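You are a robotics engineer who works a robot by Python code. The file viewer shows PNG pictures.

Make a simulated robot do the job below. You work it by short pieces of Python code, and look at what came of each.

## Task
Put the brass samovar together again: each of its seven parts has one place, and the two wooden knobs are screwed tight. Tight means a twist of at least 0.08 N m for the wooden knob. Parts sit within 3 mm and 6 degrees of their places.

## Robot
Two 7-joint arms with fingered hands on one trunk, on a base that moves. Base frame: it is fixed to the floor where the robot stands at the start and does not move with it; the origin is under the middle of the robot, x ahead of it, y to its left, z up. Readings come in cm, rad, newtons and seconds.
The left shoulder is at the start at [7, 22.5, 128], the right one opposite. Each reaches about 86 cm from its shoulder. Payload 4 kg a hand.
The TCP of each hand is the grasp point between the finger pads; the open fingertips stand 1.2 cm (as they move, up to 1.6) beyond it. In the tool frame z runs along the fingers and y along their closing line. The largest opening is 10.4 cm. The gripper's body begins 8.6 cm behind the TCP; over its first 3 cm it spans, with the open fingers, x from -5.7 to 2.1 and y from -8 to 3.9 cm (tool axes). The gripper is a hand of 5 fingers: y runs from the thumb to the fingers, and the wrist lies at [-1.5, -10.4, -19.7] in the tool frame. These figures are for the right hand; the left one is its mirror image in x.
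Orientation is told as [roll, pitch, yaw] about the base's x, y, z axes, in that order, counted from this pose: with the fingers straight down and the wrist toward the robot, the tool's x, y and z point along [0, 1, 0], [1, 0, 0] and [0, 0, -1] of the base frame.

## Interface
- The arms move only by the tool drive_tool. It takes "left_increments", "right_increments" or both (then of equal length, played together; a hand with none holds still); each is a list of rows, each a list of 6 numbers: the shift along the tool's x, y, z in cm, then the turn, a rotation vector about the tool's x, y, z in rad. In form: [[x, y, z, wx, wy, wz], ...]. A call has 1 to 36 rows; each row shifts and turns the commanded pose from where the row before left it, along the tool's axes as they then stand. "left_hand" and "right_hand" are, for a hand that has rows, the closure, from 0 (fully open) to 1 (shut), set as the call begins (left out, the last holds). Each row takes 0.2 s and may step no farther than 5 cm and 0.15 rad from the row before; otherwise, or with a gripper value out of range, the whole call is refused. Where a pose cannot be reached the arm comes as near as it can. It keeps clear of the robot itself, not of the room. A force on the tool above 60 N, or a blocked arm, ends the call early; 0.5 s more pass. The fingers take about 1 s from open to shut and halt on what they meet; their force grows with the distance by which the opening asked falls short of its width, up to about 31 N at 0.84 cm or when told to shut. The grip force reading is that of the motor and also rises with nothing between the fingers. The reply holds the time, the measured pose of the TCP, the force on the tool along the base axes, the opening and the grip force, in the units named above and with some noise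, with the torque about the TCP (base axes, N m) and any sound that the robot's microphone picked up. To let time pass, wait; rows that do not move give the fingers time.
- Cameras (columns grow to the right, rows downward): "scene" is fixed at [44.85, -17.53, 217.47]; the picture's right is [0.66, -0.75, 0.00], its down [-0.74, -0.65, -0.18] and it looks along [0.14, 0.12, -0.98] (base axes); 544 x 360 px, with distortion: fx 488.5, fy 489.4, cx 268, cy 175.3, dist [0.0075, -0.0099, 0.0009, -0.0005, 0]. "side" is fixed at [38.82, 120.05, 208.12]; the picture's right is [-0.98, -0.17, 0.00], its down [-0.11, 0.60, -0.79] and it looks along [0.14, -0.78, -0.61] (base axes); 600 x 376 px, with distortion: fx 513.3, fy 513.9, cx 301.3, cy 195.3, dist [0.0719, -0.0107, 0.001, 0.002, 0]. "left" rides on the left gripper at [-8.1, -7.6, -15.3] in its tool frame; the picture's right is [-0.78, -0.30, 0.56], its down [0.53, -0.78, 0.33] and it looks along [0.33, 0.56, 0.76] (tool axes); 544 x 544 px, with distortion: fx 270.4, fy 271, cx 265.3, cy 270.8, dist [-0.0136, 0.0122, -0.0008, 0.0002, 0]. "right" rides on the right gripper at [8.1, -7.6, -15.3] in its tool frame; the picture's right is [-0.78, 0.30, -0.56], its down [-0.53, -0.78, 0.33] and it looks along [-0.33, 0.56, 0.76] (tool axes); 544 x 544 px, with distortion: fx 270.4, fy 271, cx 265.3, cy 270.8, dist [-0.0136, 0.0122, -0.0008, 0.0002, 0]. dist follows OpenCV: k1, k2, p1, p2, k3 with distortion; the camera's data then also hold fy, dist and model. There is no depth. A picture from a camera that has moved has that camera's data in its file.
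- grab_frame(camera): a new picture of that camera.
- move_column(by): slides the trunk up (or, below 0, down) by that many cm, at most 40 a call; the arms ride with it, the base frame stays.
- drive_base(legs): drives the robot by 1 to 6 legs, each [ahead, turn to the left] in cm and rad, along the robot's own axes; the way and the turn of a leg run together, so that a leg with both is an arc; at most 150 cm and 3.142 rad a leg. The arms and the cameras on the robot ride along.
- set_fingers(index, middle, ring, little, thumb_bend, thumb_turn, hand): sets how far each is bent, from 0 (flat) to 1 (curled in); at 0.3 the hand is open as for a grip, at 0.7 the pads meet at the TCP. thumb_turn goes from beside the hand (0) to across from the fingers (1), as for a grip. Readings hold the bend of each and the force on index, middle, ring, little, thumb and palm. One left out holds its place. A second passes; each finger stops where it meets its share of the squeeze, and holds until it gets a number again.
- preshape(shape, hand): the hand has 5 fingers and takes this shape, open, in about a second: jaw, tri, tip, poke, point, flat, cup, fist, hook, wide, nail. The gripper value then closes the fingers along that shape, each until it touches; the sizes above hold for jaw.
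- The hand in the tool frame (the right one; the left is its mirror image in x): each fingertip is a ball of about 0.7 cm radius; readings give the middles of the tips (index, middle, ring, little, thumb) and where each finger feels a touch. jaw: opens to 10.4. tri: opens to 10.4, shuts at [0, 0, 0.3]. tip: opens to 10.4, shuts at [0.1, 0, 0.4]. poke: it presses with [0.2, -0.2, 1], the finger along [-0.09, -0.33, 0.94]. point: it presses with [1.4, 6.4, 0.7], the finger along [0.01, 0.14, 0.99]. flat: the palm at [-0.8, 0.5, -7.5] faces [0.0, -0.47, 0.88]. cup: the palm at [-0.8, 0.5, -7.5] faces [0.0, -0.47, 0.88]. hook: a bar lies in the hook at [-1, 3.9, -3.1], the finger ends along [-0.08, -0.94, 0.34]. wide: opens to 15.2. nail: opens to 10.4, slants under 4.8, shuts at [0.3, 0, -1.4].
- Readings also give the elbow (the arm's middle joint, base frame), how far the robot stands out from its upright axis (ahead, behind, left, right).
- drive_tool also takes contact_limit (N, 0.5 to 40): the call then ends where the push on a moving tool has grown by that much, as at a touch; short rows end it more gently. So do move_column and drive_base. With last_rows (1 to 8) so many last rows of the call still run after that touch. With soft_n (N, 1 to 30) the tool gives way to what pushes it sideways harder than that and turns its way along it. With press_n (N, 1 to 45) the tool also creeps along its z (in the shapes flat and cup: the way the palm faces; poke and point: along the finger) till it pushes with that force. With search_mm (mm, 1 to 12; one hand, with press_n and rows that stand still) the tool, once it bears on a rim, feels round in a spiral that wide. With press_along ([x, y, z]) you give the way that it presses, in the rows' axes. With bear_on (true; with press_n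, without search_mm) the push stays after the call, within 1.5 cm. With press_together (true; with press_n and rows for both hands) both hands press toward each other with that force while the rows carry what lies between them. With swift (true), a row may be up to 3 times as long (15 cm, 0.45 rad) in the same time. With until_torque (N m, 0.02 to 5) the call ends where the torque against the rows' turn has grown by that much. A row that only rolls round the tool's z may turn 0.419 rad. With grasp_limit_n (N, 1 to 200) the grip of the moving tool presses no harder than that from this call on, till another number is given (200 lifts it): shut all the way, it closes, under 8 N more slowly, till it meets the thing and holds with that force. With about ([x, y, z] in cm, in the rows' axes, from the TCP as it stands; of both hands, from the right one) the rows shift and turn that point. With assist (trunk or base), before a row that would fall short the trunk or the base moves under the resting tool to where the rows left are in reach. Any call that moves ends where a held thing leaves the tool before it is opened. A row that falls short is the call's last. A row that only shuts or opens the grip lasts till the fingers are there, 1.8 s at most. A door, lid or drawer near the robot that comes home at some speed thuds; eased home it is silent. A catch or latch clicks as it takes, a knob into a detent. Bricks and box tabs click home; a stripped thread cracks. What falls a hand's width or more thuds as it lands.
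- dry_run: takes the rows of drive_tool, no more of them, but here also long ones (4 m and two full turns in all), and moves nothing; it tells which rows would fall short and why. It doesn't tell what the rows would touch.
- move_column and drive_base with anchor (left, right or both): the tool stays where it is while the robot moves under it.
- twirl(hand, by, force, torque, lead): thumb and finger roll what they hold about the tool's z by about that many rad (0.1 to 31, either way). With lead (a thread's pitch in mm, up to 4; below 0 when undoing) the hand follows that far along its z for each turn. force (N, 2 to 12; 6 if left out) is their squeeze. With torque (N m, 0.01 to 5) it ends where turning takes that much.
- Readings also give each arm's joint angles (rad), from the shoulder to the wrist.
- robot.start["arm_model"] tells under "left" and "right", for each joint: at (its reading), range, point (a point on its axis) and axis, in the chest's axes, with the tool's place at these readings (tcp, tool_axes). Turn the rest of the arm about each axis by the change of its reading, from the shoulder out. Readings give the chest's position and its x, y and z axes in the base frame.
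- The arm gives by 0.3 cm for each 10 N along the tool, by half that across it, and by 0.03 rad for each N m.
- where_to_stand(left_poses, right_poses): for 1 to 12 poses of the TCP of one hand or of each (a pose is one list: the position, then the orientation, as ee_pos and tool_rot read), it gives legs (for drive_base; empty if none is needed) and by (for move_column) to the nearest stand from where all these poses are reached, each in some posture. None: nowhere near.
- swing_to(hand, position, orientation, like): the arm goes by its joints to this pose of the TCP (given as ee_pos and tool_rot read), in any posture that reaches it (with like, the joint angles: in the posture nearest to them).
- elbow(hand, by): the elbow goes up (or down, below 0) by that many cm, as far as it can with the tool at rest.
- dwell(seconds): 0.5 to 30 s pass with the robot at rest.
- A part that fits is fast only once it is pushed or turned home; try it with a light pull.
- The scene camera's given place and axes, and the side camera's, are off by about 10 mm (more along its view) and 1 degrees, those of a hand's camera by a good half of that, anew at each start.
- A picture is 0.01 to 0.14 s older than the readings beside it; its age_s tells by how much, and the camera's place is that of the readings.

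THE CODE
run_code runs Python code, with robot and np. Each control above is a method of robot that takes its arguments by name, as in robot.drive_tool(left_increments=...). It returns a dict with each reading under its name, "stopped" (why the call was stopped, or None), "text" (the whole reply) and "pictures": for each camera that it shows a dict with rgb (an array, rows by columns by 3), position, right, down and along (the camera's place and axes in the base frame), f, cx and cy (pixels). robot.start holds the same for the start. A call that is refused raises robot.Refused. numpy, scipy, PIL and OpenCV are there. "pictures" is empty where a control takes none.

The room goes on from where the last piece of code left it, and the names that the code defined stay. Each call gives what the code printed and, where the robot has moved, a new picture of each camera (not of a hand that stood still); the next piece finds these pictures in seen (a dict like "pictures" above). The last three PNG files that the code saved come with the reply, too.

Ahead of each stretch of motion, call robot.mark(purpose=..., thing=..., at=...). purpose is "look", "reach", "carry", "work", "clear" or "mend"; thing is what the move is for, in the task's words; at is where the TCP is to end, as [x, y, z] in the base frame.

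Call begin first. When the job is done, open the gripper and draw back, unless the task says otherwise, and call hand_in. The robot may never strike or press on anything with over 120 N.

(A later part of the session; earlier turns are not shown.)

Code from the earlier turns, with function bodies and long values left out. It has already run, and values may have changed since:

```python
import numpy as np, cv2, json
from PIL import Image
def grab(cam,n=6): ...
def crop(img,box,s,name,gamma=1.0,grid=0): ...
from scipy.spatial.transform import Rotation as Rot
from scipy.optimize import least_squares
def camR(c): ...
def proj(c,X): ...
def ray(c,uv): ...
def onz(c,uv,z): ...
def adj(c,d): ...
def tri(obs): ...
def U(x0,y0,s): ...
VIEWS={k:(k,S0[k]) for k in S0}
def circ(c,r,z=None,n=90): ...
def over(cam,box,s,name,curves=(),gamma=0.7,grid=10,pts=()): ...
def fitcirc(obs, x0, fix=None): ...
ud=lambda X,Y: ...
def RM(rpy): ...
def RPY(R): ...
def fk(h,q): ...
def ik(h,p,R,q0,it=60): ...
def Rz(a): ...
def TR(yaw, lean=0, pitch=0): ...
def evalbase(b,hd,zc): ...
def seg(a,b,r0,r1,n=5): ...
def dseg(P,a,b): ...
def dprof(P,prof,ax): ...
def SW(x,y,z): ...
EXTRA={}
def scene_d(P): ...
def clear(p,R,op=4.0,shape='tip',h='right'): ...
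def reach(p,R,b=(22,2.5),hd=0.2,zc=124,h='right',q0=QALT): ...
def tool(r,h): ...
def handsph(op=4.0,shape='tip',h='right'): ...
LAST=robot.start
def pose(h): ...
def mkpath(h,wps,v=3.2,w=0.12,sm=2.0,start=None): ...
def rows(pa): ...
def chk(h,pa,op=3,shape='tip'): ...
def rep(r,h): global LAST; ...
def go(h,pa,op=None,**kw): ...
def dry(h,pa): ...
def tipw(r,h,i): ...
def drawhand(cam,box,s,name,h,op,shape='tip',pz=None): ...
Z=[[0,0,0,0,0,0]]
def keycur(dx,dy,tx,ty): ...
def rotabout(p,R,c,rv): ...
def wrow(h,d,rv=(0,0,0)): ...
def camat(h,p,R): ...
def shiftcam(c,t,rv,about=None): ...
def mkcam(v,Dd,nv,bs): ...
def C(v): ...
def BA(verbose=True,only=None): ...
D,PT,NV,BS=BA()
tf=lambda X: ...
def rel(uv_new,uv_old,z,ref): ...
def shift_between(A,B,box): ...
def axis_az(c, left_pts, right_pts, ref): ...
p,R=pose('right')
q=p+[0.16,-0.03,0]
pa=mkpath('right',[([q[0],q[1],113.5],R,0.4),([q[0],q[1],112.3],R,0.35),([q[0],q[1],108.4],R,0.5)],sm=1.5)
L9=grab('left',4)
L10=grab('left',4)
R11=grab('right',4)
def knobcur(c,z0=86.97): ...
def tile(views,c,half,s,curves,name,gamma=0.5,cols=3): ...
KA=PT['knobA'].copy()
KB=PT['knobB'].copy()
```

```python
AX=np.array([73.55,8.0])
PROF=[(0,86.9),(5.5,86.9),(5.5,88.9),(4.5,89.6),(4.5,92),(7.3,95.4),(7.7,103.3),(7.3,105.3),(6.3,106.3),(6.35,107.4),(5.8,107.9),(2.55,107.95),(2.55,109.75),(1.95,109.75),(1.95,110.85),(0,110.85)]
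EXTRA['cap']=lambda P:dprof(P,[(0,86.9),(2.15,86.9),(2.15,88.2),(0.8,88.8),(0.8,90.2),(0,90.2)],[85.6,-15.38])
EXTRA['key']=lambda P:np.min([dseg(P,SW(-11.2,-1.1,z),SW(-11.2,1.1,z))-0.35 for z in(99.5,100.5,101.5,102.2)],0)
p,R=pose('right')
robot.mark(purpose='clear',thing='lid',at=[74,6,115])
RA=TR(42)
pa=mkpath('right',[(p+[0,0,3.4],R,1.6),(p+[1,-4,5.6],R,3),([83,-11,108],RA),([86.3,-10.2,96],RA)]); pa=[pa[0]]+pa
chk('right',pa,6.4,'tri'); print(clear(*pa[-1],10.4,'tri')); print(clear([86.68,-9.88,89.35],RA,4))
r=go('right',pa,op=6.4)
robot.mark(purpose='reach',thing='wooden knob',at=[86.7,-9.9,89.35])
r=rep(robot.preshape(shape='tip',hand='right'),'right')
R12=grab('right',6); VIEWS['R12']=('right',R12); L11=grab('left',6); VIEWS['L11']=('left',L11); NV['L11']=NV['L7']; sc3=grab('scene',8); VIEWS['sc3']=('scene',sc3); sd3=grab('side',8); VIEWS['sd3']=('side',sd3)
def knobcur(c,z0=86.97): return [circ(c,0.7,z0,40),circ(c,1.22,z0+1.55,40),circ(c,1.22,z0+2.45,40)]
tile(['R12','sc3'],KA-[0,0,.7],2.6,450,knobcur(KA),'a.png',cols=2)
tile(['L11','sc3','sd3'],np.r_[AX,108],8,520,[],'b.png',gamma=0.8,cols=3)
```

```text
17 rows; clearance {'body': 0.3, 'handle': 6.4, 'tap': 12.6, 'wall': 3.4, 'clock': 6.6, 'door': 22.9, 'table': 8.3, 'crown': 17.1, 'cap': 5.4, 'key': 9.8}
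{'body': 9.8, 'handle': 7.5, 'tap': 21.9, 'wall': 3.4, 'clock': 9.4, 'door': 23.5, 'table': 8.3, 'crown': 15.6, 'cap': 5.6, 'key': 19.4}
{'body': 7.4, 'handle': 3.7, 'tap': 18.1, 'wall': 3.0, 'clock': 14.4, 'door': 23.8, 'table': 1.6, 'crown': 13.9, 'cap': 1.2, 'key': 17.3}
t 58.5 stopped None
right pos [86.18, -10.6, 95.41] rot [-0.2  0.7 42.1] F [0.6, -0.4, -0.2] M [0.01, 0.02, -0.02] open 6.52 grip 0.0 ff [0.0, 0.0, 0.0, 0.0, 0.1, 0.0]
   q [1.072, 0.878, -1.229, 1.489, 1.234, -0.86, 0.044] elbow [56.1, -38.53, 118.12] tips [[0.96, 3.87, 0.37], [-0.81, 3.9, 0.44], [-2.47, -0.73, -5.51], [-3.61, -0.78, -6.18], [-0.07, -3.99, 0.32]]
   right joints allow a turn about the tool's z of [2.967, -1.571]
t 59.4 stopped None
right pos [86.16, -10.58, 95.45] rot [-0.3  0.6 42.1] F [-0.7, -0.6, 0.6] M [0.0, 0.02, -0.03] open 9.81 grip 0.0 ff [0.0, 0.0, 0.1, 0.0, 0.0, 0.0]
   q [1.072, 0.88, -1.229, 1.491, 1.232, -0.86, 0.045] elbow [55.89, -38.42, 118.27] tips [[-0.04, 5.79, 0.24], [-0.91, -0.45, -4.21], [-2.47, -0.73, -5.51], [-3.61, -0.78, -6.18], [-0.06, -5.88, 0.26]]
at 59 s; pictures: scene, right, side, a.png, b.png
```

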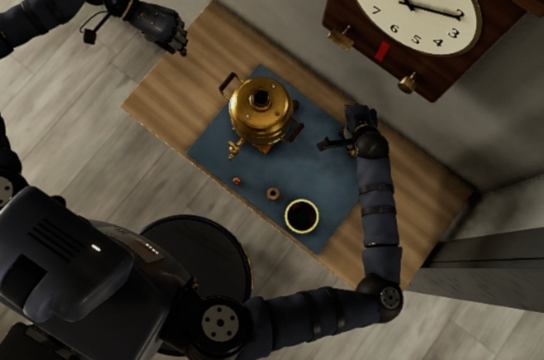

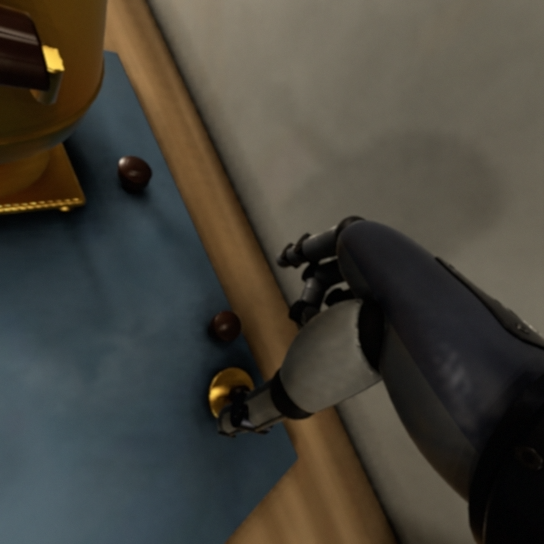

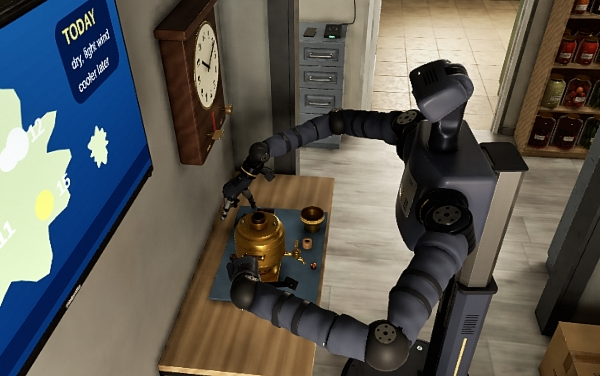

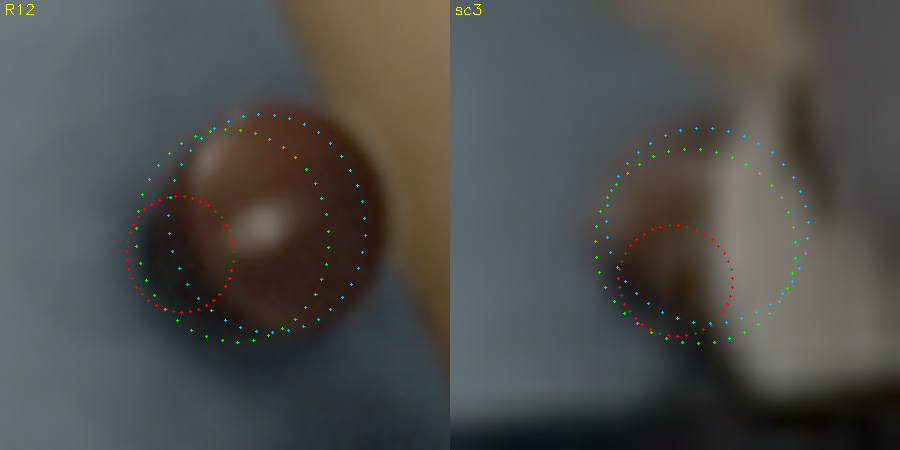

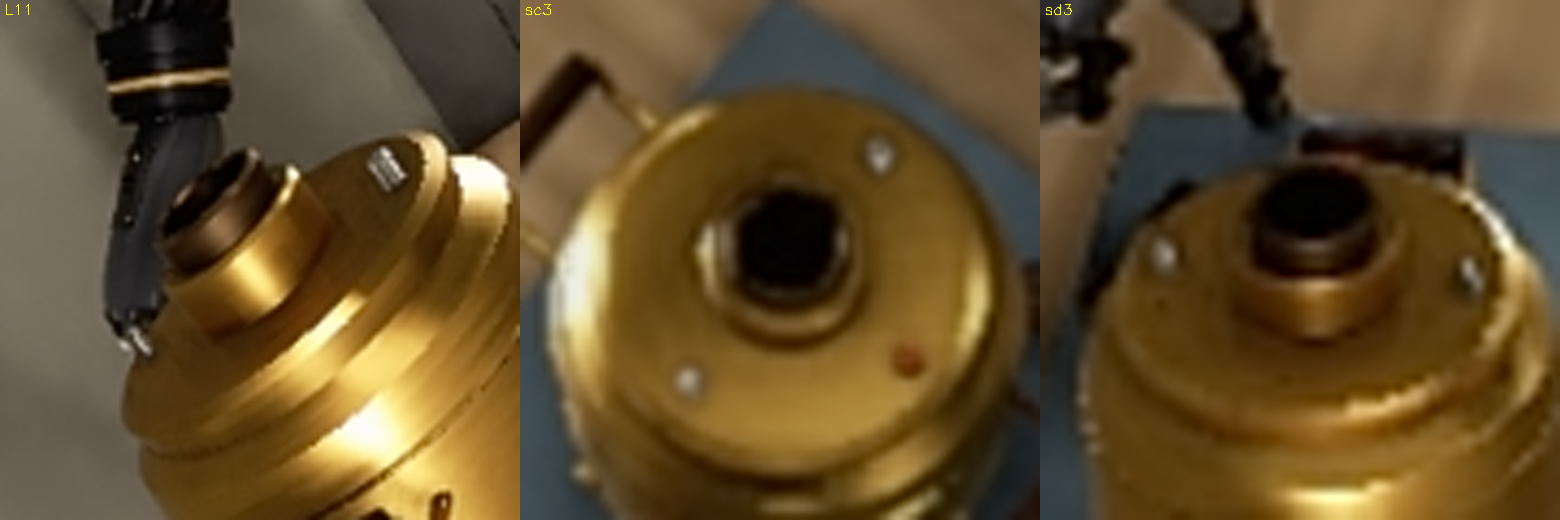

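```python
TM={}
def tile(views,c,half,s,curves,name,gamma=0.5,cols=3):
    T=[]
    for i,v in enumerate(views):
        cam=C(v)
        dist=(np.array(c)-cam['position'])@cam['along']; uv=proj(cam,c)[0]
        h=int(half*cam['f']/dist)+1; x0=int(uv[0])-h; y0=int(uv[1])-h
        ox,oy=(i%cols)*s,(i//cols)*s
        TM[v]=(lambda x0,y0,k,ox,oy:(lambda X,Y:(x0+(X-ox)/k-.5,y0+(Y-oy)/k-.5)))(x0,y0,s/(2*h),ox,oy)
        cam=dict(cam); pad=120; cam['rgb']=np.pad(cam['rgb'],((pad,pad),(pad,pad),(0,0))); cam['cx']+=pad; cam['cy']+=pad
        a=over(cam,(x0+pad,y0+pad,x0+pad+2*h,y0+pad+2*h),s/(2*h),None,curves,gamma,0)
        a=cv2.resize(a,(s,s)); cv2.putText(a,v,(4,14),0,0.5,(255,255,0),1); T.append(a)
    while len(T)%cols: T.append(np.zeros_like(T[0]))
    Image.fromarray(np.vstack([np.hstack(T[i:i+cols]) for i in range(0,len(T),cols)])).save(name)
KPROF=[(0.7,0),(0.7,1.35),(1.1,1.5),(1.23,1.7),(1.25,2.42),(1.1,2.62),(0.6,2.82),(0.01,2.88)]
def silres(cam,uv,base,axis,prof):
    pr=np.array(prof); hs=np.linspace(pr[0,1],pr[-1,1],120); rs=np.interp(hs,pr[:,1],pr[:,0])
    d=ray(cam,uv); o=cam['position']-base; out=[]
    for dd in d:
        t=(hs-o@axis)/(dd@axis); X=o+t[:,None]*dd-hs[:,None]*axis
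        out.append(np.min(np.linalg.norm(X,axis=1)-rs))
    return np.array(out)
def silfit(obs,base,prof,free='xy',axis=(0,0,1)):
    base=np.array(base,float)
    def un(p):
        b=base.copy(); a=np.array(axis,float); dr=0
        for ch,v in zip(free,p):
            if ch in'xyz': b['xyz'.index(ch)]+=v
            elif ch in'ab': a['ab'.index(ch)]+=v
            else: dr=v
        return b,a/np.linalg.norm(a),dr
    def res(p):
        b,a,dr=un(p); return np.concatenate([silres(c,uv,b,a,prof)-dr for c,uv in obs])
    s=least_squares(res,np.zeros(len(free)),diff_step=None,x_scale=0.1); b,a,dr=un(s.x)
    return b.round(3),a.round(3),round(dr,3),s.fun.round(2)
tile(['R12','sc3'],KA-[0,0,.7],2.6,450,knobcur(KA),'a.png',cols=2)
o12=[TM['R12'](*p) for p in[(275,100),(345,125),(388,225),(355,305),(280,340),(215,118),(180,165)]]
print(silfit([(C('R12'),o12)],[KA[0],KA[1],86.97],KPROF,'xyr'))
tile(['R12'],KB-[0,0,.7],2.6,450,knobcur(KB),'a.png',cols=1)
```

```text
(array([86.948, -9.943, 86.97 ]), array([0., 0., 1.]), np.float64(0.054), array([ 0.01, -0.  , -0.03, -0.02,  0.04,  0.06, -0.07]))
at 59 s; pictures: a.png
```

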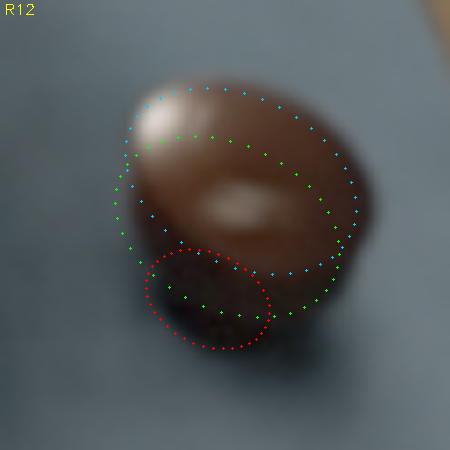

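```python
PIN=np.array([0,-0.07,0.35])
g=np.array([86.88,-9.93,89.02])-RA@PIN
pa=mkpath('right',[(g+[0,0,3],RA,1.3),(g,RA,1.1)]); pa=[pa[0]]+pa
r=go('right',pa,op=4.2)
R13=grab('right',6); VIEWS['R13']=('right',R13)
pw=[tipw(LAST,'right',i) for i in(0,4)]; print(np.round(pw,2),np.mean(pw,0))
tile(['R13'],KA-[0,0,.7],4,800,knobcur([86.9,-9.93])+[np.array(pw)],'a.png',cols=1)
```

```text
t 62.7 stopped None
right pos [86.92, -9.64, 89.31] rot [ 0.1  0.2 42. ] F [-0.2, -0.7, 0.4] M [0.0, 0.02, 0.0] open 3.98 grip 0.0 ff [0.0, 0.0, 0.0, 0.1, 0.0, 0.0]
   q [0.984, 0.796, -1.239, 1.354, 1.215, -0.744, -0.017] elbow [56.31, -36.48, 115.47] tips [[0.04, 2.76, 0.41], [-0.77, -0.42, -4.69], [-2.32, -0.69, -5.47], [-3.61, -0.78, -6.18], [0.04, -2.92, 0.31]]
   right joints allow a turn about the tool's z of [2.618, -1.222]
[[ 88.94  -7.76  88.89]
 [ 84.72 -11.56  89.01]] [86.8324984  -9.66398856 88.95032234]
at 63 s; pictures: scene, right, side, a.png
```

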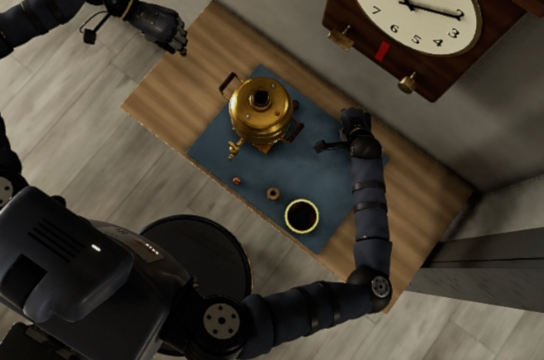

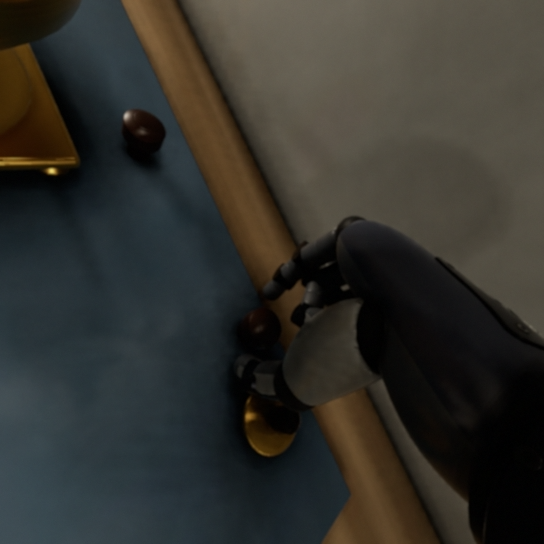

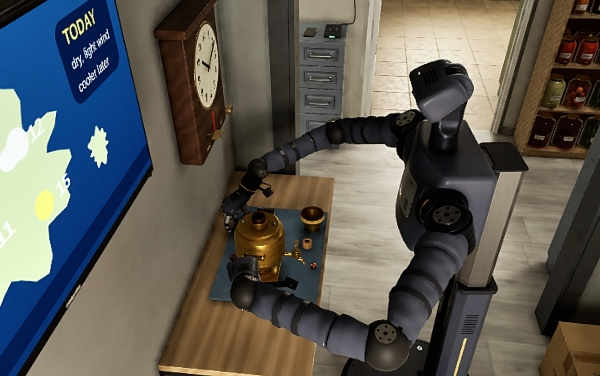

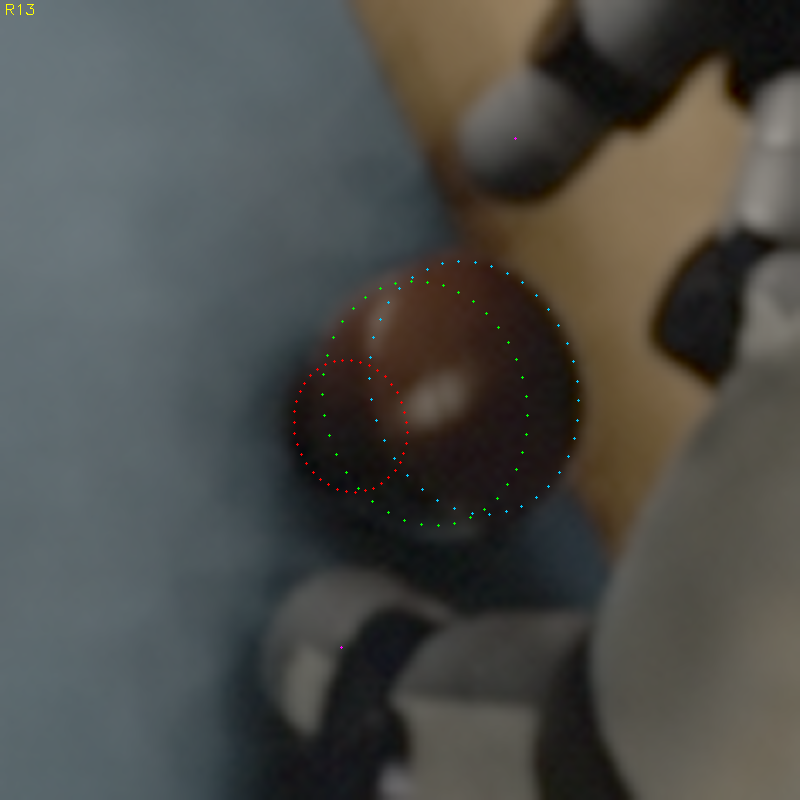

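```python
def nudge(h,target,tol=0.09,n=3,w=(1,1,1),**kw):
    global LAST
    for i in range(n):
        e=(np.array(target)-pose(h)[0])*np.array(w)
        print('  err',e.round(2))
        if np.abs(e).max()<tol: return
        LAST=robot.drive_tool(**{h+'_increments':[wrow(h,e)]},**kw)
        if LAST['stopped']: print(LAST['stopped']); break
    print('  err',(np.array(target)-pose(h)[0]).round(2))
g=np.array([86.9,-9.9,89.02])-RA@PIN
nudge('right',g,0.1,2)
```

```text
err [ 0.03 -0.21  0.06]
  err [ 0.05  0.01 -0.18]
  err [0.1  0.05 0.04]
at 64 s; pictures: scene, side
```

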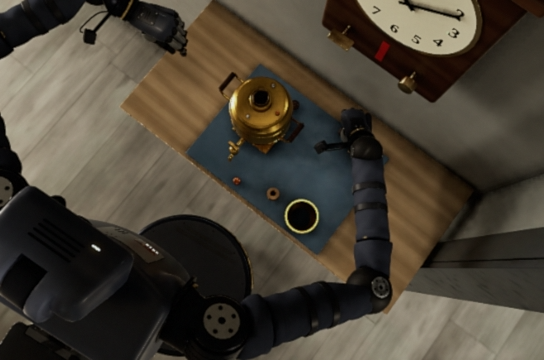

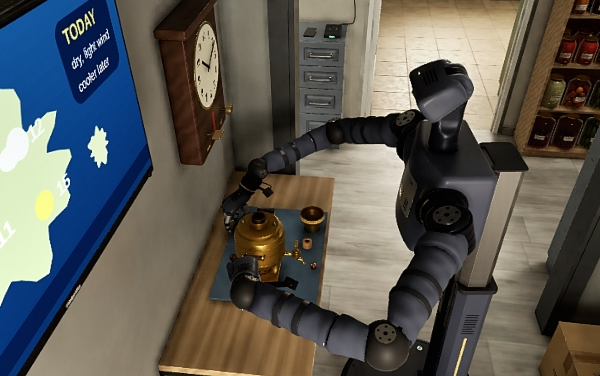

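```python
r=go('right',Z,op=0,grasp_limit_n=7)
R14=grab('right',8); VIEWS['R14']=('right',R14); stKA=LAST
pw=[tipw(LAST,'right',i) for i in(0,4)]; print(np.round(pw,2),np.mean(pw,0))
tile(['R14'],KA-[0,0,.7],4,800,knobcur([86.9,-9.9])+[np.array(pw)],'a.png',cols=1)
```

```text
t 65.6 stopped stopped in row 1 (right hand): the held thing left the tool; the commanded pose is now the measured one
right pos [86.84, -9.9, 89.31] rot [ 0.1  0.2 42. ] F [1.0, -0.2, 0.7] M [-0.01, 0.01, 0.04] open 0.26 grip 0.1 ff [0.1, 0.0, 0.0, 0.1, 0.0, 0.0]
   q [0.983, 0.799, -1.237, 1.351, 1.22, -0.742, -0.024] elbow [55.97, -36.48, 115.56] tips [[0.06, 0.76, 0.31], [-0.77, -0.42, -4.69], [-2.51, -0.75, -5.68], [-3.65, -0.85, -6.28], [-0.08, -1.14, 0.3]]
   left_mean force [-0.12, -0.07, 0.27]
   right_mean force [-0.01, -0.03, -0.07]
   right joints allow a turn about the tool's z of [2.618, -1.222]
   stopped in row 1 (right hand) the held thing left the tool; the commanded pose is now the measured one
[[ 87.36  -9.35  89.  ]
 [ 86.05 -10.72  89.01]] [ 86.70440106 -10.03471946  89.00555198]
at 66 s; pictures: scene, right, side, a.png
```

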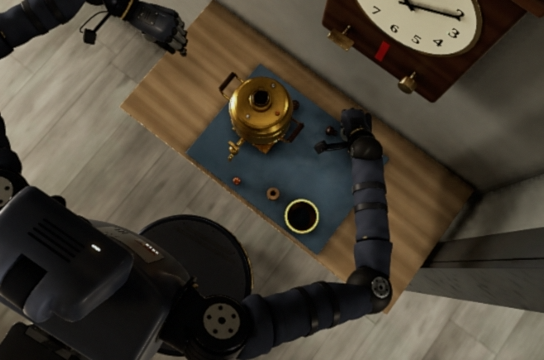

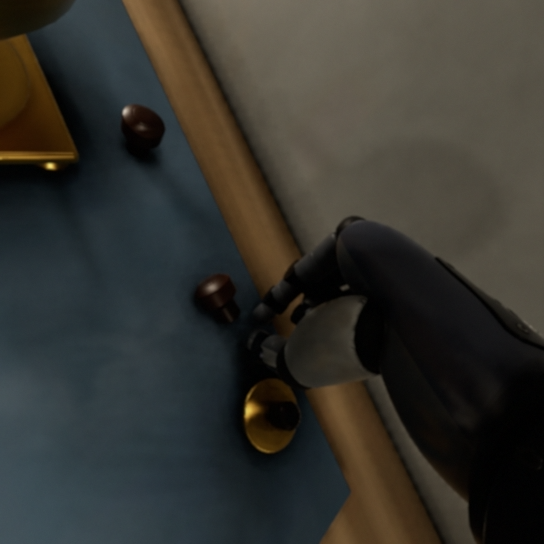

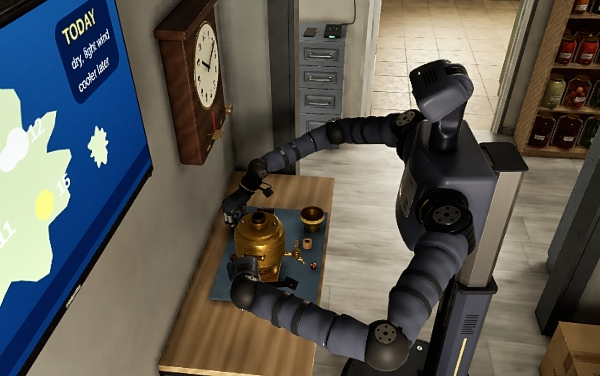

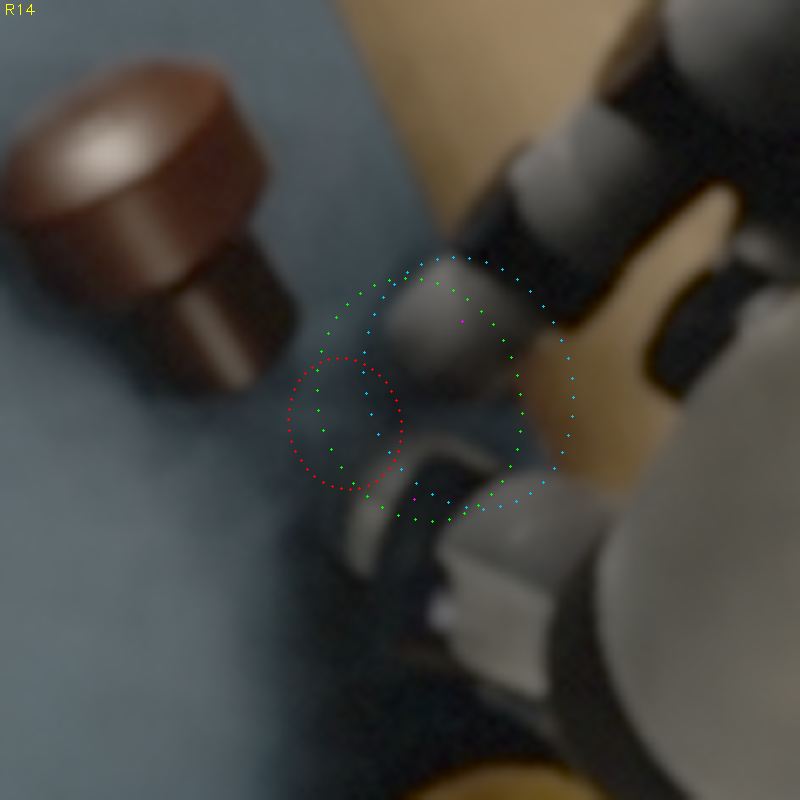

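```python
R15=grab('right',16); VIEWS['R15']=('right',R15); sc4=grab('scene',16); VIEWS['sc4']=('scene',sc4)
print(shift_between(R14,R15,(192,270,242,325)))
k=onz(C('R15'),(217,296),88.2); print(k)
tile(['R15','sc4'],k,2.8,700,[],'a.png',cols=2,gamma=0.45)
tile(['R13','R15'],KB-[0,0,.7],2.6,600,[],'b.png',cols=2,gamma=0.45)
```

```text
(np.float64(0.0), np.float64(0.0), 1.0)
[84.8961785 -7.2301177 88.2      ]
at 66 s; pictures: a.png, b.png
```

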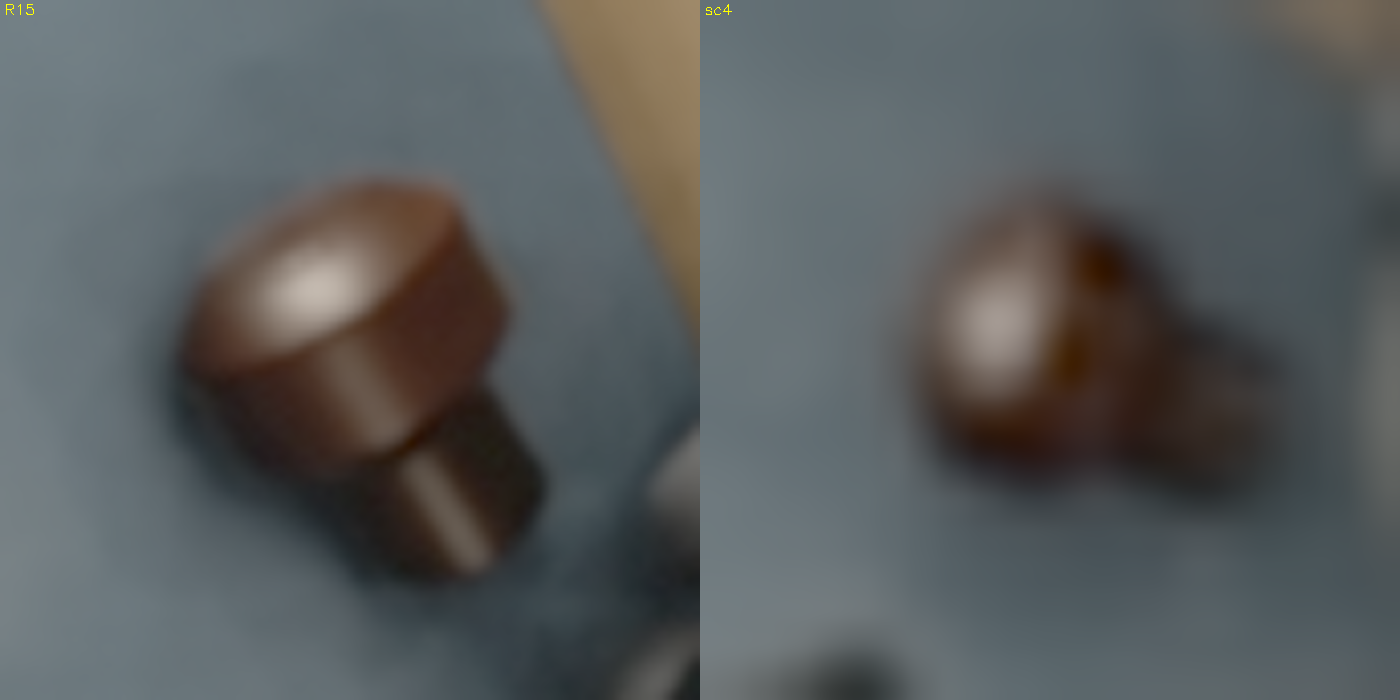

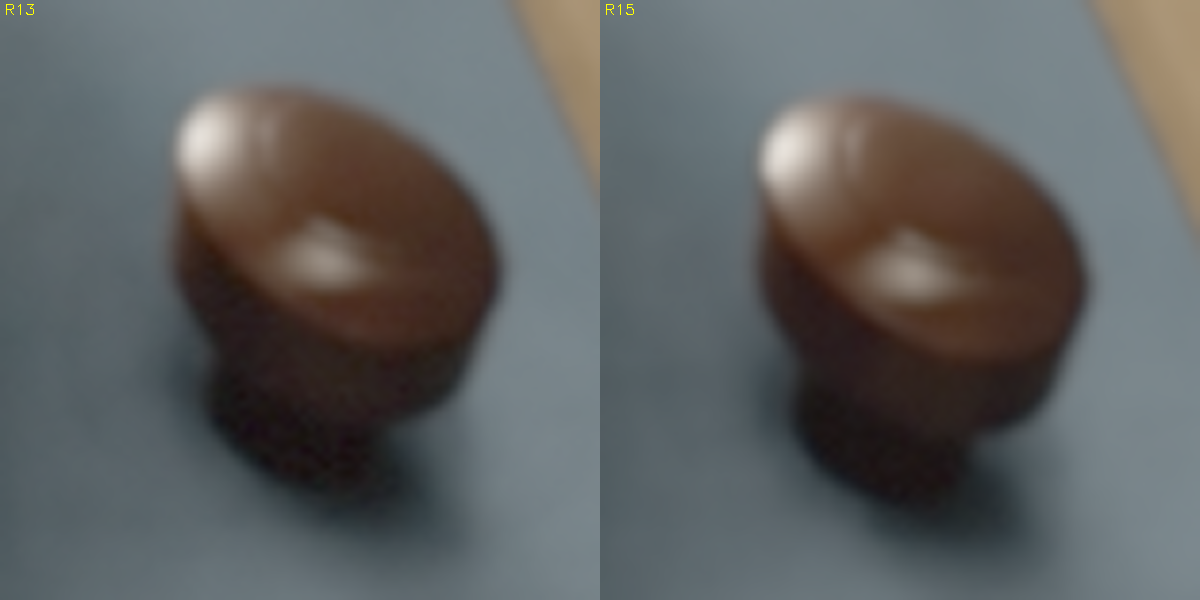

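```python
uB=TM['R15']; oB=[uB(*p) for p in[(760,170),(775,115),(850,93),(950,120),(1040,185),(1088,280),(1070,355),(1045,410),(1000,432),(965,470),(920,502),(850,485),(800,425),(800,370),(760,270)]]
crB=[uB(*p) for p in[(790,235),(860,310),(950,355),(1030,352)]]
tile(['R15','sc4'],k,2.8,700,[],'a.png',cols=2,gamma=0.45)
uA=TM['R15']; uS=TM['sc4']
oA=[uA(*p) for p in[(183,352),(203,300),(270,230),(350,180),(420,180),(460,198),(488,260),(511,310),(497,362),(520,440),(547,490),(520,545),(470,578),(420,578),(378,535),(300,475),(240,430)]]
crA=[uA(*p) for p in[(240,375),(320,345),(400,285),(450,225)]]
oS=[uS(*p) for p in[(905,340),(950,235),(1030,185),(1130,235),(1180,315),(1280,370),(1255,480),(1130,460),(1030,490),(940,440)]]
def mkprof(q):
    rs,h1,r1,h2,r2,h3=q
    return [(rs,0),(rs,h1-0.28),(r1,h1),(r2,h2),(r2*.75,h2+(h3-h2)*.5),(r2*.4,h2+(h3-h2)*.88),(0.01,h3)]
def axv(az,el): return np.array([np.cos(az)*np.cos(el),np.sin(az)*np.cos(el),np.sin(el)])
def crres(cam,uv,b,a,h,r):
    d=ray(cam,uv); c=b+h*a; t=((c-cam['position'])@a)/(d@a); X=cam['position']+t[:,None]*d
    return (np.linalg.norm(X-c,axis=1)-r)*np.abs(d@a)
def ring(b,a,h,r,n=40):
    e1=np.cross(a,[0.3,0.1,1.]); e1/=np.linalg.norm(e1); e2=np.cross(a,e1); t=np.linspace(0,2*np.pi,n)
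    return b+h*a+r*(np.outer(np.cos(t),e1)+np.outer(np.sin(t),e2))
def silres(cam,uv,base,axis,prof):
    pr=np.array(prof); hs=np.unique(np.r_[np.linspace(pr[0,1],pr[-1,1],50),pr[:,1]]); rs=np.interp(hs,pr[:,1],pr[:,0])
    e1=np.cross(axis,[0.3,0.1,1.]); e1/=np.linalg.norm(e1); e2=np.cross(axis,e1)
    d=ray(cam,uv); out=[]
    t=np.linspace(0,2*np.pi,72,endpoint=False); U_=np.outer(np.cos(t),e1)+np.outer(np.sin(t),e2)
    cen=base+hs[:,None]*axis-cam['position']
    for dd in d:
        tt=(cen@axis)/(dd@axis); ins=np.linalg.norm(tt[:,None]*dd-cen,axis=1)-rs
        X=cen[:,None,:]+rs[:,None,None]*U_[None]; dist=np.linalg.norm(np.cross(X,dd),axis=2).min(1)
        out.append(np.min(np.where(ins<0,-dist,dist)))
    return np.array(out)
def res(p):
    q=p[:6]; pr=mkprof(q); bA=p[6:9]; aA=axv(p[9],p[10]); bB=np.r_[p[11:13],p[13]]; c=C('R15'); ez=np.array([0,0,1.])
    low=min(bA[2]+h*aA[2]-r*np.cos(p[10]) for r,h in pr[:4])
    return np.r_[silres(c,oA,bA,aA,pr),silres(c,oB,bB,ez,pr),crres(c,crA,bA,aA,q[3],q[4]),crres(c,crB,bB,ez,q[3],q[4]),0.25*silres(C('sc4'),oS,bA,aA,pr),(low-bB[2])*2,(bB[2]-86.97)*0.2,(p[11]-83.75)*.1,(p[12]-5.03)*.1]
s=least_squares(res,[0.7,1.55,1.2,2.45,1.25,2.85,85.8,-8.9,87.7,np.radians(120),0.2,83.8,5.03,86.97],x_scale=0.1,diff_step=1e-4)
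print(s.x.round(2),np.degrees(s.x[9:11]),np.abs(s.fun).max(),s.fun.std())
KQ=s.x[:6]; KPROF=mkprof(KQ); bA=s.x[6:9]; aA=axv(*s.x[9:11]); bB=s.x[11:14]
def kc(b,a): return [ring(b,a,0,KQ[0]),ring(b,a,KQ[1],KQ[2]),ring(b,a,KQ[3],KQ[4])]
tile(['R15','sc4'],k,2.8,700,kc(bA,aA),'a.png',cols=2,gamma=0.45)
tile(['R13','R12','R7','R3','L1','sc4'],KB-[0,0,.7],2.6,400,kc(bB,np.array([0,0,1.])),'b.png',cols=3,gamma=0.45)
```

```text
[ 0.72  1.57  1.21  2.65  1.3   3.15 85.81 -8.75 87.39  1.99  0.33 83.81
  5.09 86.71] [113.84427554  18.68199748] 0.0726832960440645 0.03450367272987354
at 66 s; pictures: a.png, b.png
```

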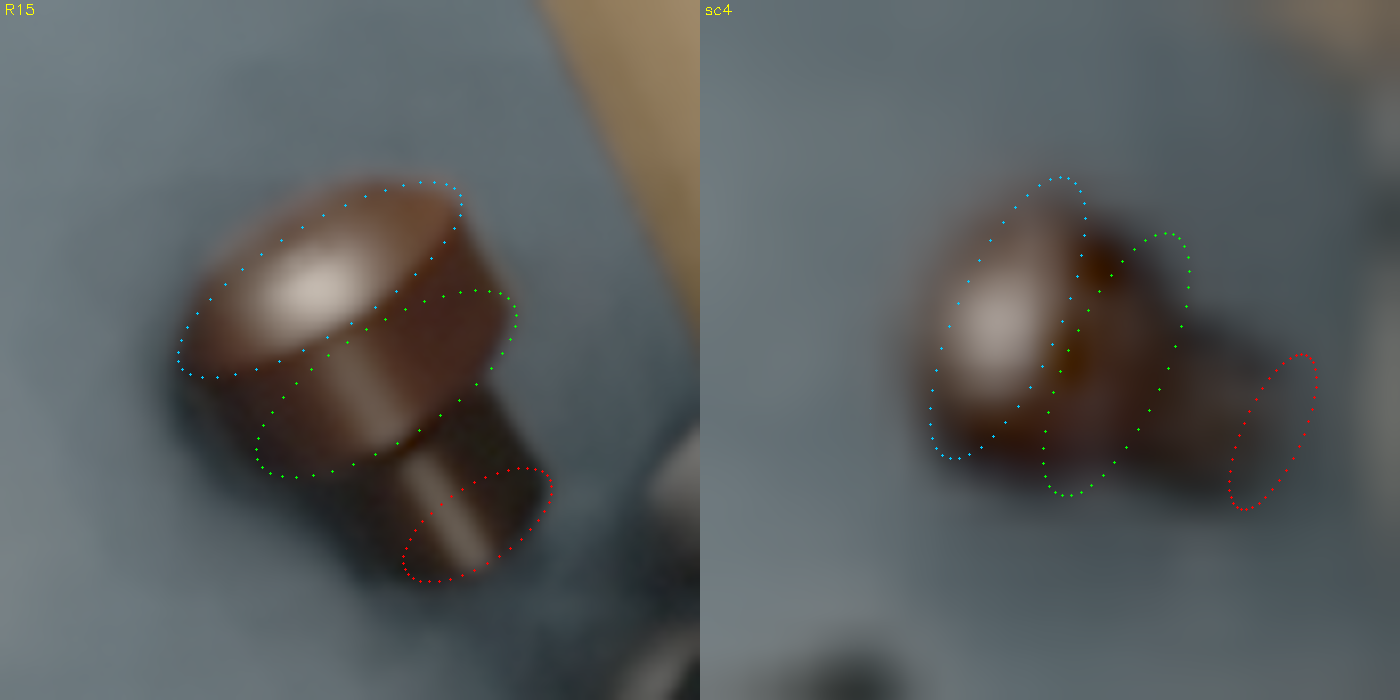

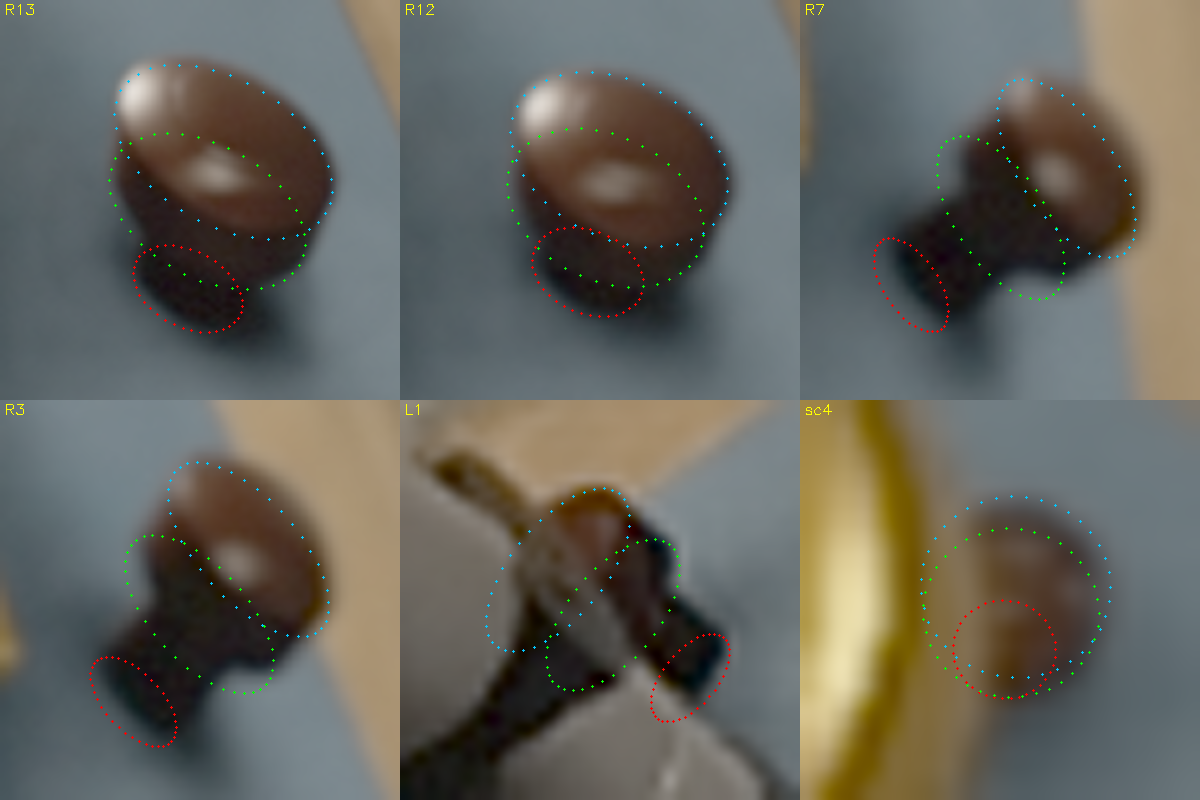

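```python
u=U(200,90,7); c=C('L9'); p9=np.array([73.67,8.25,109.34]); R9_=RM(np.radians([0.1,-0.1,42.9]))
def toolpt(uv,x):
    o=R9_.T@(c['position']-p9); d=R9_.T@ray(c,uv)[0]; return (o+d*(x-o[0])/d[0]).round(2)
for n,uv,x in [('idx tip',(398,658),0.87),('idx DIP',(330,637),1.0),('idx PIP',(222,550),1.15),('idx MCP',(60,285),1.35),('th tip',(603,420),0),('th IP',(560,298),0),('th MCP',(455,125),0),('ring PIP',(240,455),-2.8),('ring DIP',(283,298),-2.7),('mid PIP',(150,598),-0.85),('mid DIP',(290,672),-0.9)]:
    print(n,toolpt(u(*uv),x))
Image.fromarray(crop(L9['rgb'],(120,0,380,230),4,None,0.6,20)).save('a.png')
```

```text
idx tip [0.87 2.83 0.59]
idx DIP [ 1.    3.54 -0.64]
idx PIP [ 1.15  3.96 -3.1 ]
idx MCP [ 1.35  3.08 -7.73]
th tip [ 0.   -3.26  0.73]
th IP [ 0.   -3.96 -1.39]
th MCP [ 0.   -4.24 -4.72]
ring PIP [-2.8   1.74 -3.14]
ring DIP [-2.7  -0.78 -4.47]
mid PIP [-0.85  5.15 -3.02]
mid DIP [-0.9   4.17 -0.2 ]
at 66 s; pictures: a.png
```

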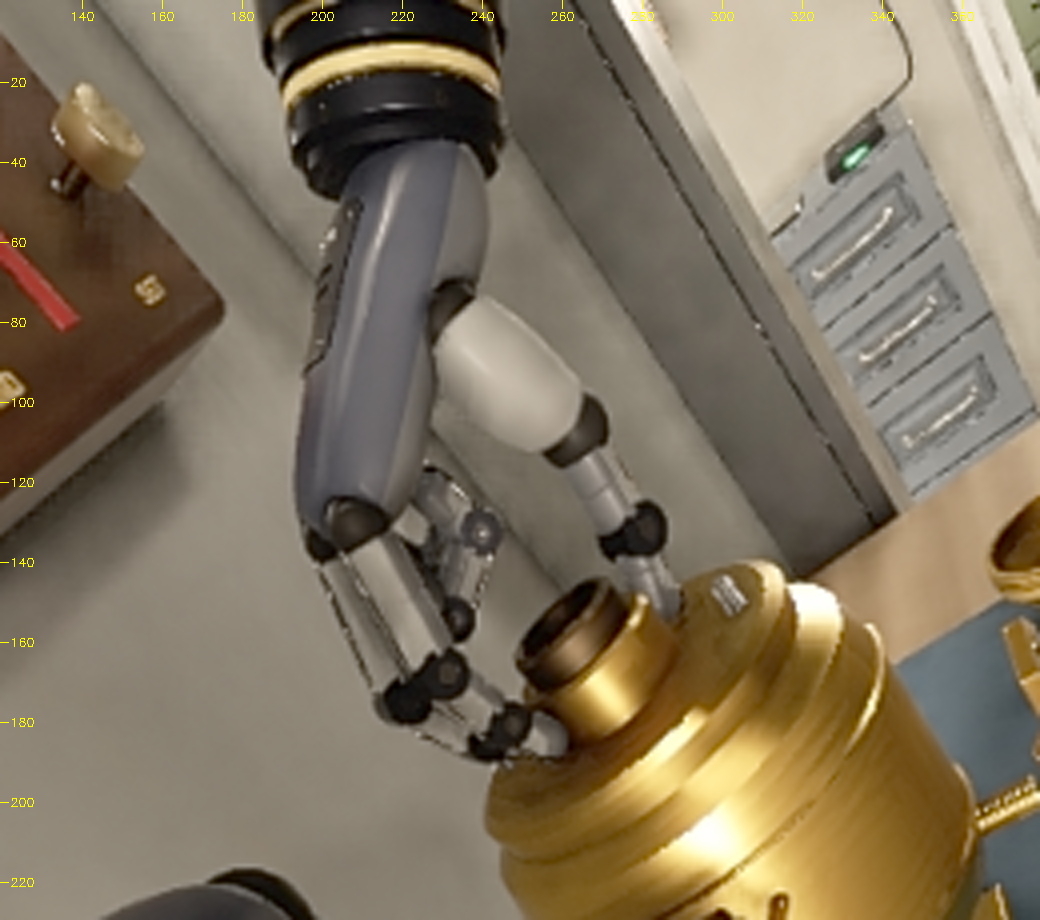

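```python
def handsph(op=4.0,shape='tip',h='right'):
    y=op/2+0.85; S=[]
    def finger(x0,x1,pip,dip,dz=0):
        a=np.arctan2(y-3.0,8.3)-np.arctan2(-0.3,8.3); c_,s_=np.cos(a),np.sin(a)
        rot=lambda v:(3.0+(v[0]-3.0)*c_+(v[1]+7.9)*s_,-7.9-(v[0]-3.0)*s_+(v[1]+7.9)*c_+dz)
        P_,D_=rot(pip),rot(dip)
        return seg((x0,y,0.4+dz),(x0*.8+x1*.2,*D_),.7,.75,3)+seg((x0*.8+x1*.2,*D_),(x0*.55+x1*.45,*P_),.75,.85,4)+seg((x0*.55+x1*.45,*P_),(x1,3.0,-7.9),.85,1.05,5)
    S+=finger(0.0 if shape=='tip' else 0.88,1.35,(3.9,-3.3),(3.5,-0.85))
    cur=[(-0.85,-2.7),(-2.8,-3.3),(-4.5,-4.0)]
    if shape!='tip': S+=finger(-0.88,-0.8,(5.1,-3.2),(4.1,-0.4)); cur=cur[1:]
    S+=seg((0,-y,.3),(0,-y*.8-1.4,-1.6),.75,.95,3)+seg((0,-y*.8-1.4,-1.6),(0,-y*.5-2.6,-4.9),.95,1.1,4)+seg((0,-y*.5-2.6,-4.9),(0.3,-3,-9),1.3,1.6,4)
    for x,z in cur: S+=seg((x,3.0,-7.9),(x,1.6,z),1,.85,4)+seg((x,1.6,z),(x,-0.8,z-1.0),.85,.75,3)
    for x in(0.7,-1.7,-4.1): S+=seg((x,2.0,-8.3),(x*.7-.45,-5,-12.5),1.6,2.0,6)
    S+=seg((-1.5,-6.6,-14.6),(-1.5,-10.4,-19.7),3.3,4.0,4)
    S+=seg((1.5,-7.6,-15.6),(8.1,-8.2,-16.2),.6,.6,5)+[np.array([8.4,-8.3,-16.2,1.9])]+[np.array([5,-10,-16.8,0.6])]
    S=np.array(S)
    if h=='left': S[:,0]*=-1
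    return S
Bp=np.array([20.2,2.0,0]); BH=0.198
KB=np.array([83.8,5.06,87.0]); KAb=np.array([85.7,-8.8,87.68]); KAa=aA.copy()
res_=[]
for yaw in range(60,116,5):
    for lean in range(0,31,5):
        for pitch in(0,4):
            R=TR(yaw,lean,pitch); p=KB+[0,0,2.05]-R@np.array([0,-0.1,0.35]); c=clear(p,R,3.8,'tri')
            res_.append((lean,min(c['body'],c['handle'],c['wall']),yaw,pitch,c))
for ln in range(0,31,5):
    for r_ in sorted([x for x in res_ if x[0]==ln],key=lambda x:-x[1])[:2]:
        R=TR(r_[2],ln,r_[3]); print('lean',ln,'yaw',r_[2],'pitch',r_[3],{k_:r_[4][k_] for k_ in('body','handle','wall','table')},reach(KB+[0,0,2.4],R,Bp[:2],BH,128.3))
print()
hc=KAb+2.05*KAa; print(hc)
for ln in(-10,0,10,15,20,25):
    for pitch in(-10,0,10):
        R=TR(24,ln,0); R=Rot.from_rotvec(KAa*np.radians(pitch)).as_matrix()@R
        c=clear(hc-R@PIN,R,3.8,'tip'); print(ln,pitch,{k_:c[k_] for k_ in('body','handle','wall','table','cap')})
```

```text
lean 0 yaw 95 pitch 4 {'body': 0.2, 'handle': 0.1, 'wall': 5.5, 'table': 1.6} ([1.0, 0.34, -0.98, 0.88, 1.6, -1.18, -1.22], 0.0, 0.74, [60.0, -23.0, 112.0])
lean 0 yaw 100 pitch 4 {'body': 0.1, 'handle': 0.7, 'wall': 4.5, 'table': 1.6} ([1.02, 0.3, -0.98, 0.79, 1.62, -1.24, -1.34], 0.0, 0.7, [60.0, -21.0, 113.0])
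lean 5 yaw 100 pitch 4 {'body': 0.8, 'handle': 1.0, 'wall': 2.8, 'table': 1.6} ([1.07, 0.23, -0.96, 0.61, 1.64, -1.33, -1.38], 0.0, 0.58, [61.0, -19.0, 114.0])
lean 5 yaw 105 pitch 4 {'body': 0.5, 'handle': 1.8, 'wall': 1.8, 'table': 1.6} ([1.12, 0.16, -0.95, 0.47, 1.64, -1.4, -1.51], 0.0, 0.43, [62.0, -16.0, 115.0])
lean 10 yaw 100 pitch 0 {'body': 1.2, 'handle': 1.5, 'wall': 1.2, 'table': 1.5} ([1.17, 0.09, -0.96, 0.32, 1.59, -1.42, -1.44], 0.0, 0.28, [62.0, -14.0, 116.0])
lean 10 yaw 100 pitch 4 {'body': 1.3, 'handle': 1.8, 'wall': 1.2, 'table': 1.6} ([1.15, 0.1, -0.9, 0.3, 1.61, -1.42, -1.48], 0.0, 0.27, [62.0, -14.0, 116.0])
lean 15 yaw 90 pitch 4 {'body': 2.4, 'handle': 1.5, 'wall': 1.6, 'table': 1.6} ([1.11, 0.15, -0.89, 0.41, 1.62, -1.37, -1.26], 0.0, 0.38, [62.0, -16.0, 115.0])
lean 15 yaw 90 pitch 0 {'body': 2.4, 'handle': 1.6, 'wall': 1.3, 'table': 1.5} ([1.14, 0.12, -0.94, 0.36, 1.6, -1.38, -1.25], 0.0, 0.32, [62.0, -15.0, 116.0])
lean 20 yaw 80 pitch 0 {'body': 3.5, 'handle': 1.8, 'wall': 1.7, 'table': 1.4} ([1.1, 0.16, -0.91, 0.44, 1.61, -1.34, -1.06], 0.0, 0.41, [61.0, -17.0, 115.0])
lean 20 yaw 75 pitch 0 {'body': 3.2, 'handle': 1.4, 'wall': 2.5, 'table': 1.4} ([1.05, 0.24, -0.93, 0.61, 1.61, -1.27, -0.91], 0.0, 0.57, [61.0, -19.0, 113.0])
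lean 25 yaw 70 pitch 0 {'body': 3.8, 'handle': 2.1, 'wall': 2.0, 'table': 1.3} ([1.05, 0.22, -0.88, 0.55, 1.62, -1.28, -0.86], 0.0, 0.51, [61.0, -19.0, 113.0])
lean 25 yaw 75 pitch 4 {'body': 4.1, 'handle': 2.0, 'wall': 2.0, 'table': 1.5} ([1.06, 0.19, -0.81, 0.45, 1.63, -1.32, -1.0], 0.0, 0.42, [61.0, -18.0, 114.0])
lean 30 yaw 65 pitch 4 {'body': 4.3, 'handle': 2.0, 'wall': 1.9, 'table': 1.4} ([0.98, 0.26, -0.78, 0.61, 1.64, -1.24, -0.78], 0.0, 0.57, [60.0, -20.0, 111.0])
lean 30 yaw 60 pitch 0 {'body': 3.9, 'handle': 2.2, 'wall': 1.8, 'table': 1.3} ([0.98, 0.28, -0.83, 0.67, 1.62, -1.21, -0.66], 0.0, 0.63, [60.0, -21.0, 112.0])

[84.91494726 -7.0237659  88.33664648]
-10 -10 {'body': -0.8, 'handle': -1.8, 'wall': 7.1, 'table': 0.6, 'cap': 4.7}
-10 0 {'body': -1.4, 'handle': -0.3, 'wall': 6.0, 'table': 1.0, 'cap': 5.0}
-10 10 {'body': -1.5, 'handle': -0.7, 'wall': 4.6, 'table': 0.5, 'cap': 4.9}
0 -10 {'body': 1.6, 'handle': -1.7, 'wall': 7.0, 'table': 0.6, 'cap': 3.6}
0 0 {'body': 1.4, 'handle': -1.9, 'wall': 5.5, 'table': 1.0, 'cap': 4.0}
0 10 {'body': 1.4, 'handle': -0.8, 'wall': 4.1, 'table': 0.5, 'cap': 4.5}
10 -10 {'body': 4.5, 'handle': 0.7, 'wall': 6.5, 'table': 0.6, 'cap': 2.4}
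10 0 {'body': 4.4, 'handle': 0.9, 'wall': 5.0, 'table': 1.0, 'cap': 2.9}
10 10 {'body': 4.5, 'handle': 1.3, 'wall': 3.7, 'table': 0.5, 'cap': 3.4}
15 -10 {'body': 6.0, 'handle': 2.2, 'wall': 6.2, 'table': 0.6, 'cap': 1.8}
15 0 {'body': 5.9, 'handle': 2.4, 'wall': 4.8, 'table': 1.0, 'cap': 2.3}
15 10 {'body': 6.1, 'handle': 2.6, 'wall': 3.5, 'table': 0.5, 'cap': 2.9}
20 -10 {'body': 7.5, 'handle': 3.8, 'wall': 6.0, 'table': 0.6, 'cap': 1.3}
20 0 {'body': 7.5, 'handle': 3.8, 'wall': 4.6, 'table': 1.0, 'cap': 1.8}
20 10 {'body': 7.7, 'handle': 4.1, 'wall': 3.4, 'table': 0.5, 'cap': 2.4}
25 -10 {'body': 9.1, 'handle': 5.4, 'wall': 5.7, 'table': 0.6, 'cap': 0.8}
25 0 {'body': 9.1, 'handle': 5.3, 'wall': 4.4, 'table': 1.0, 'cap': 1.3}
25 10 {'body': 9.3, 'handle': 5.5, 'wall': 3.3, 'table': 0.5, 'cap': 2.0}
at 66 s; pictures: none, as the robot has not moved
```

```python
over(C('R12'),(100,0,400,544),1.8,'a.png',gamma=0.6,grid=20)
over(C('L7'),(0,0,330,544),1.8,'b.png',gamma=0.6,grid=20)
over(C('sd3'),(150,120,260,376),4,'c.png',gamma=0.6,grid=20);
```

```text
at 66 s; pictures: a.png, b.png, c.png
```

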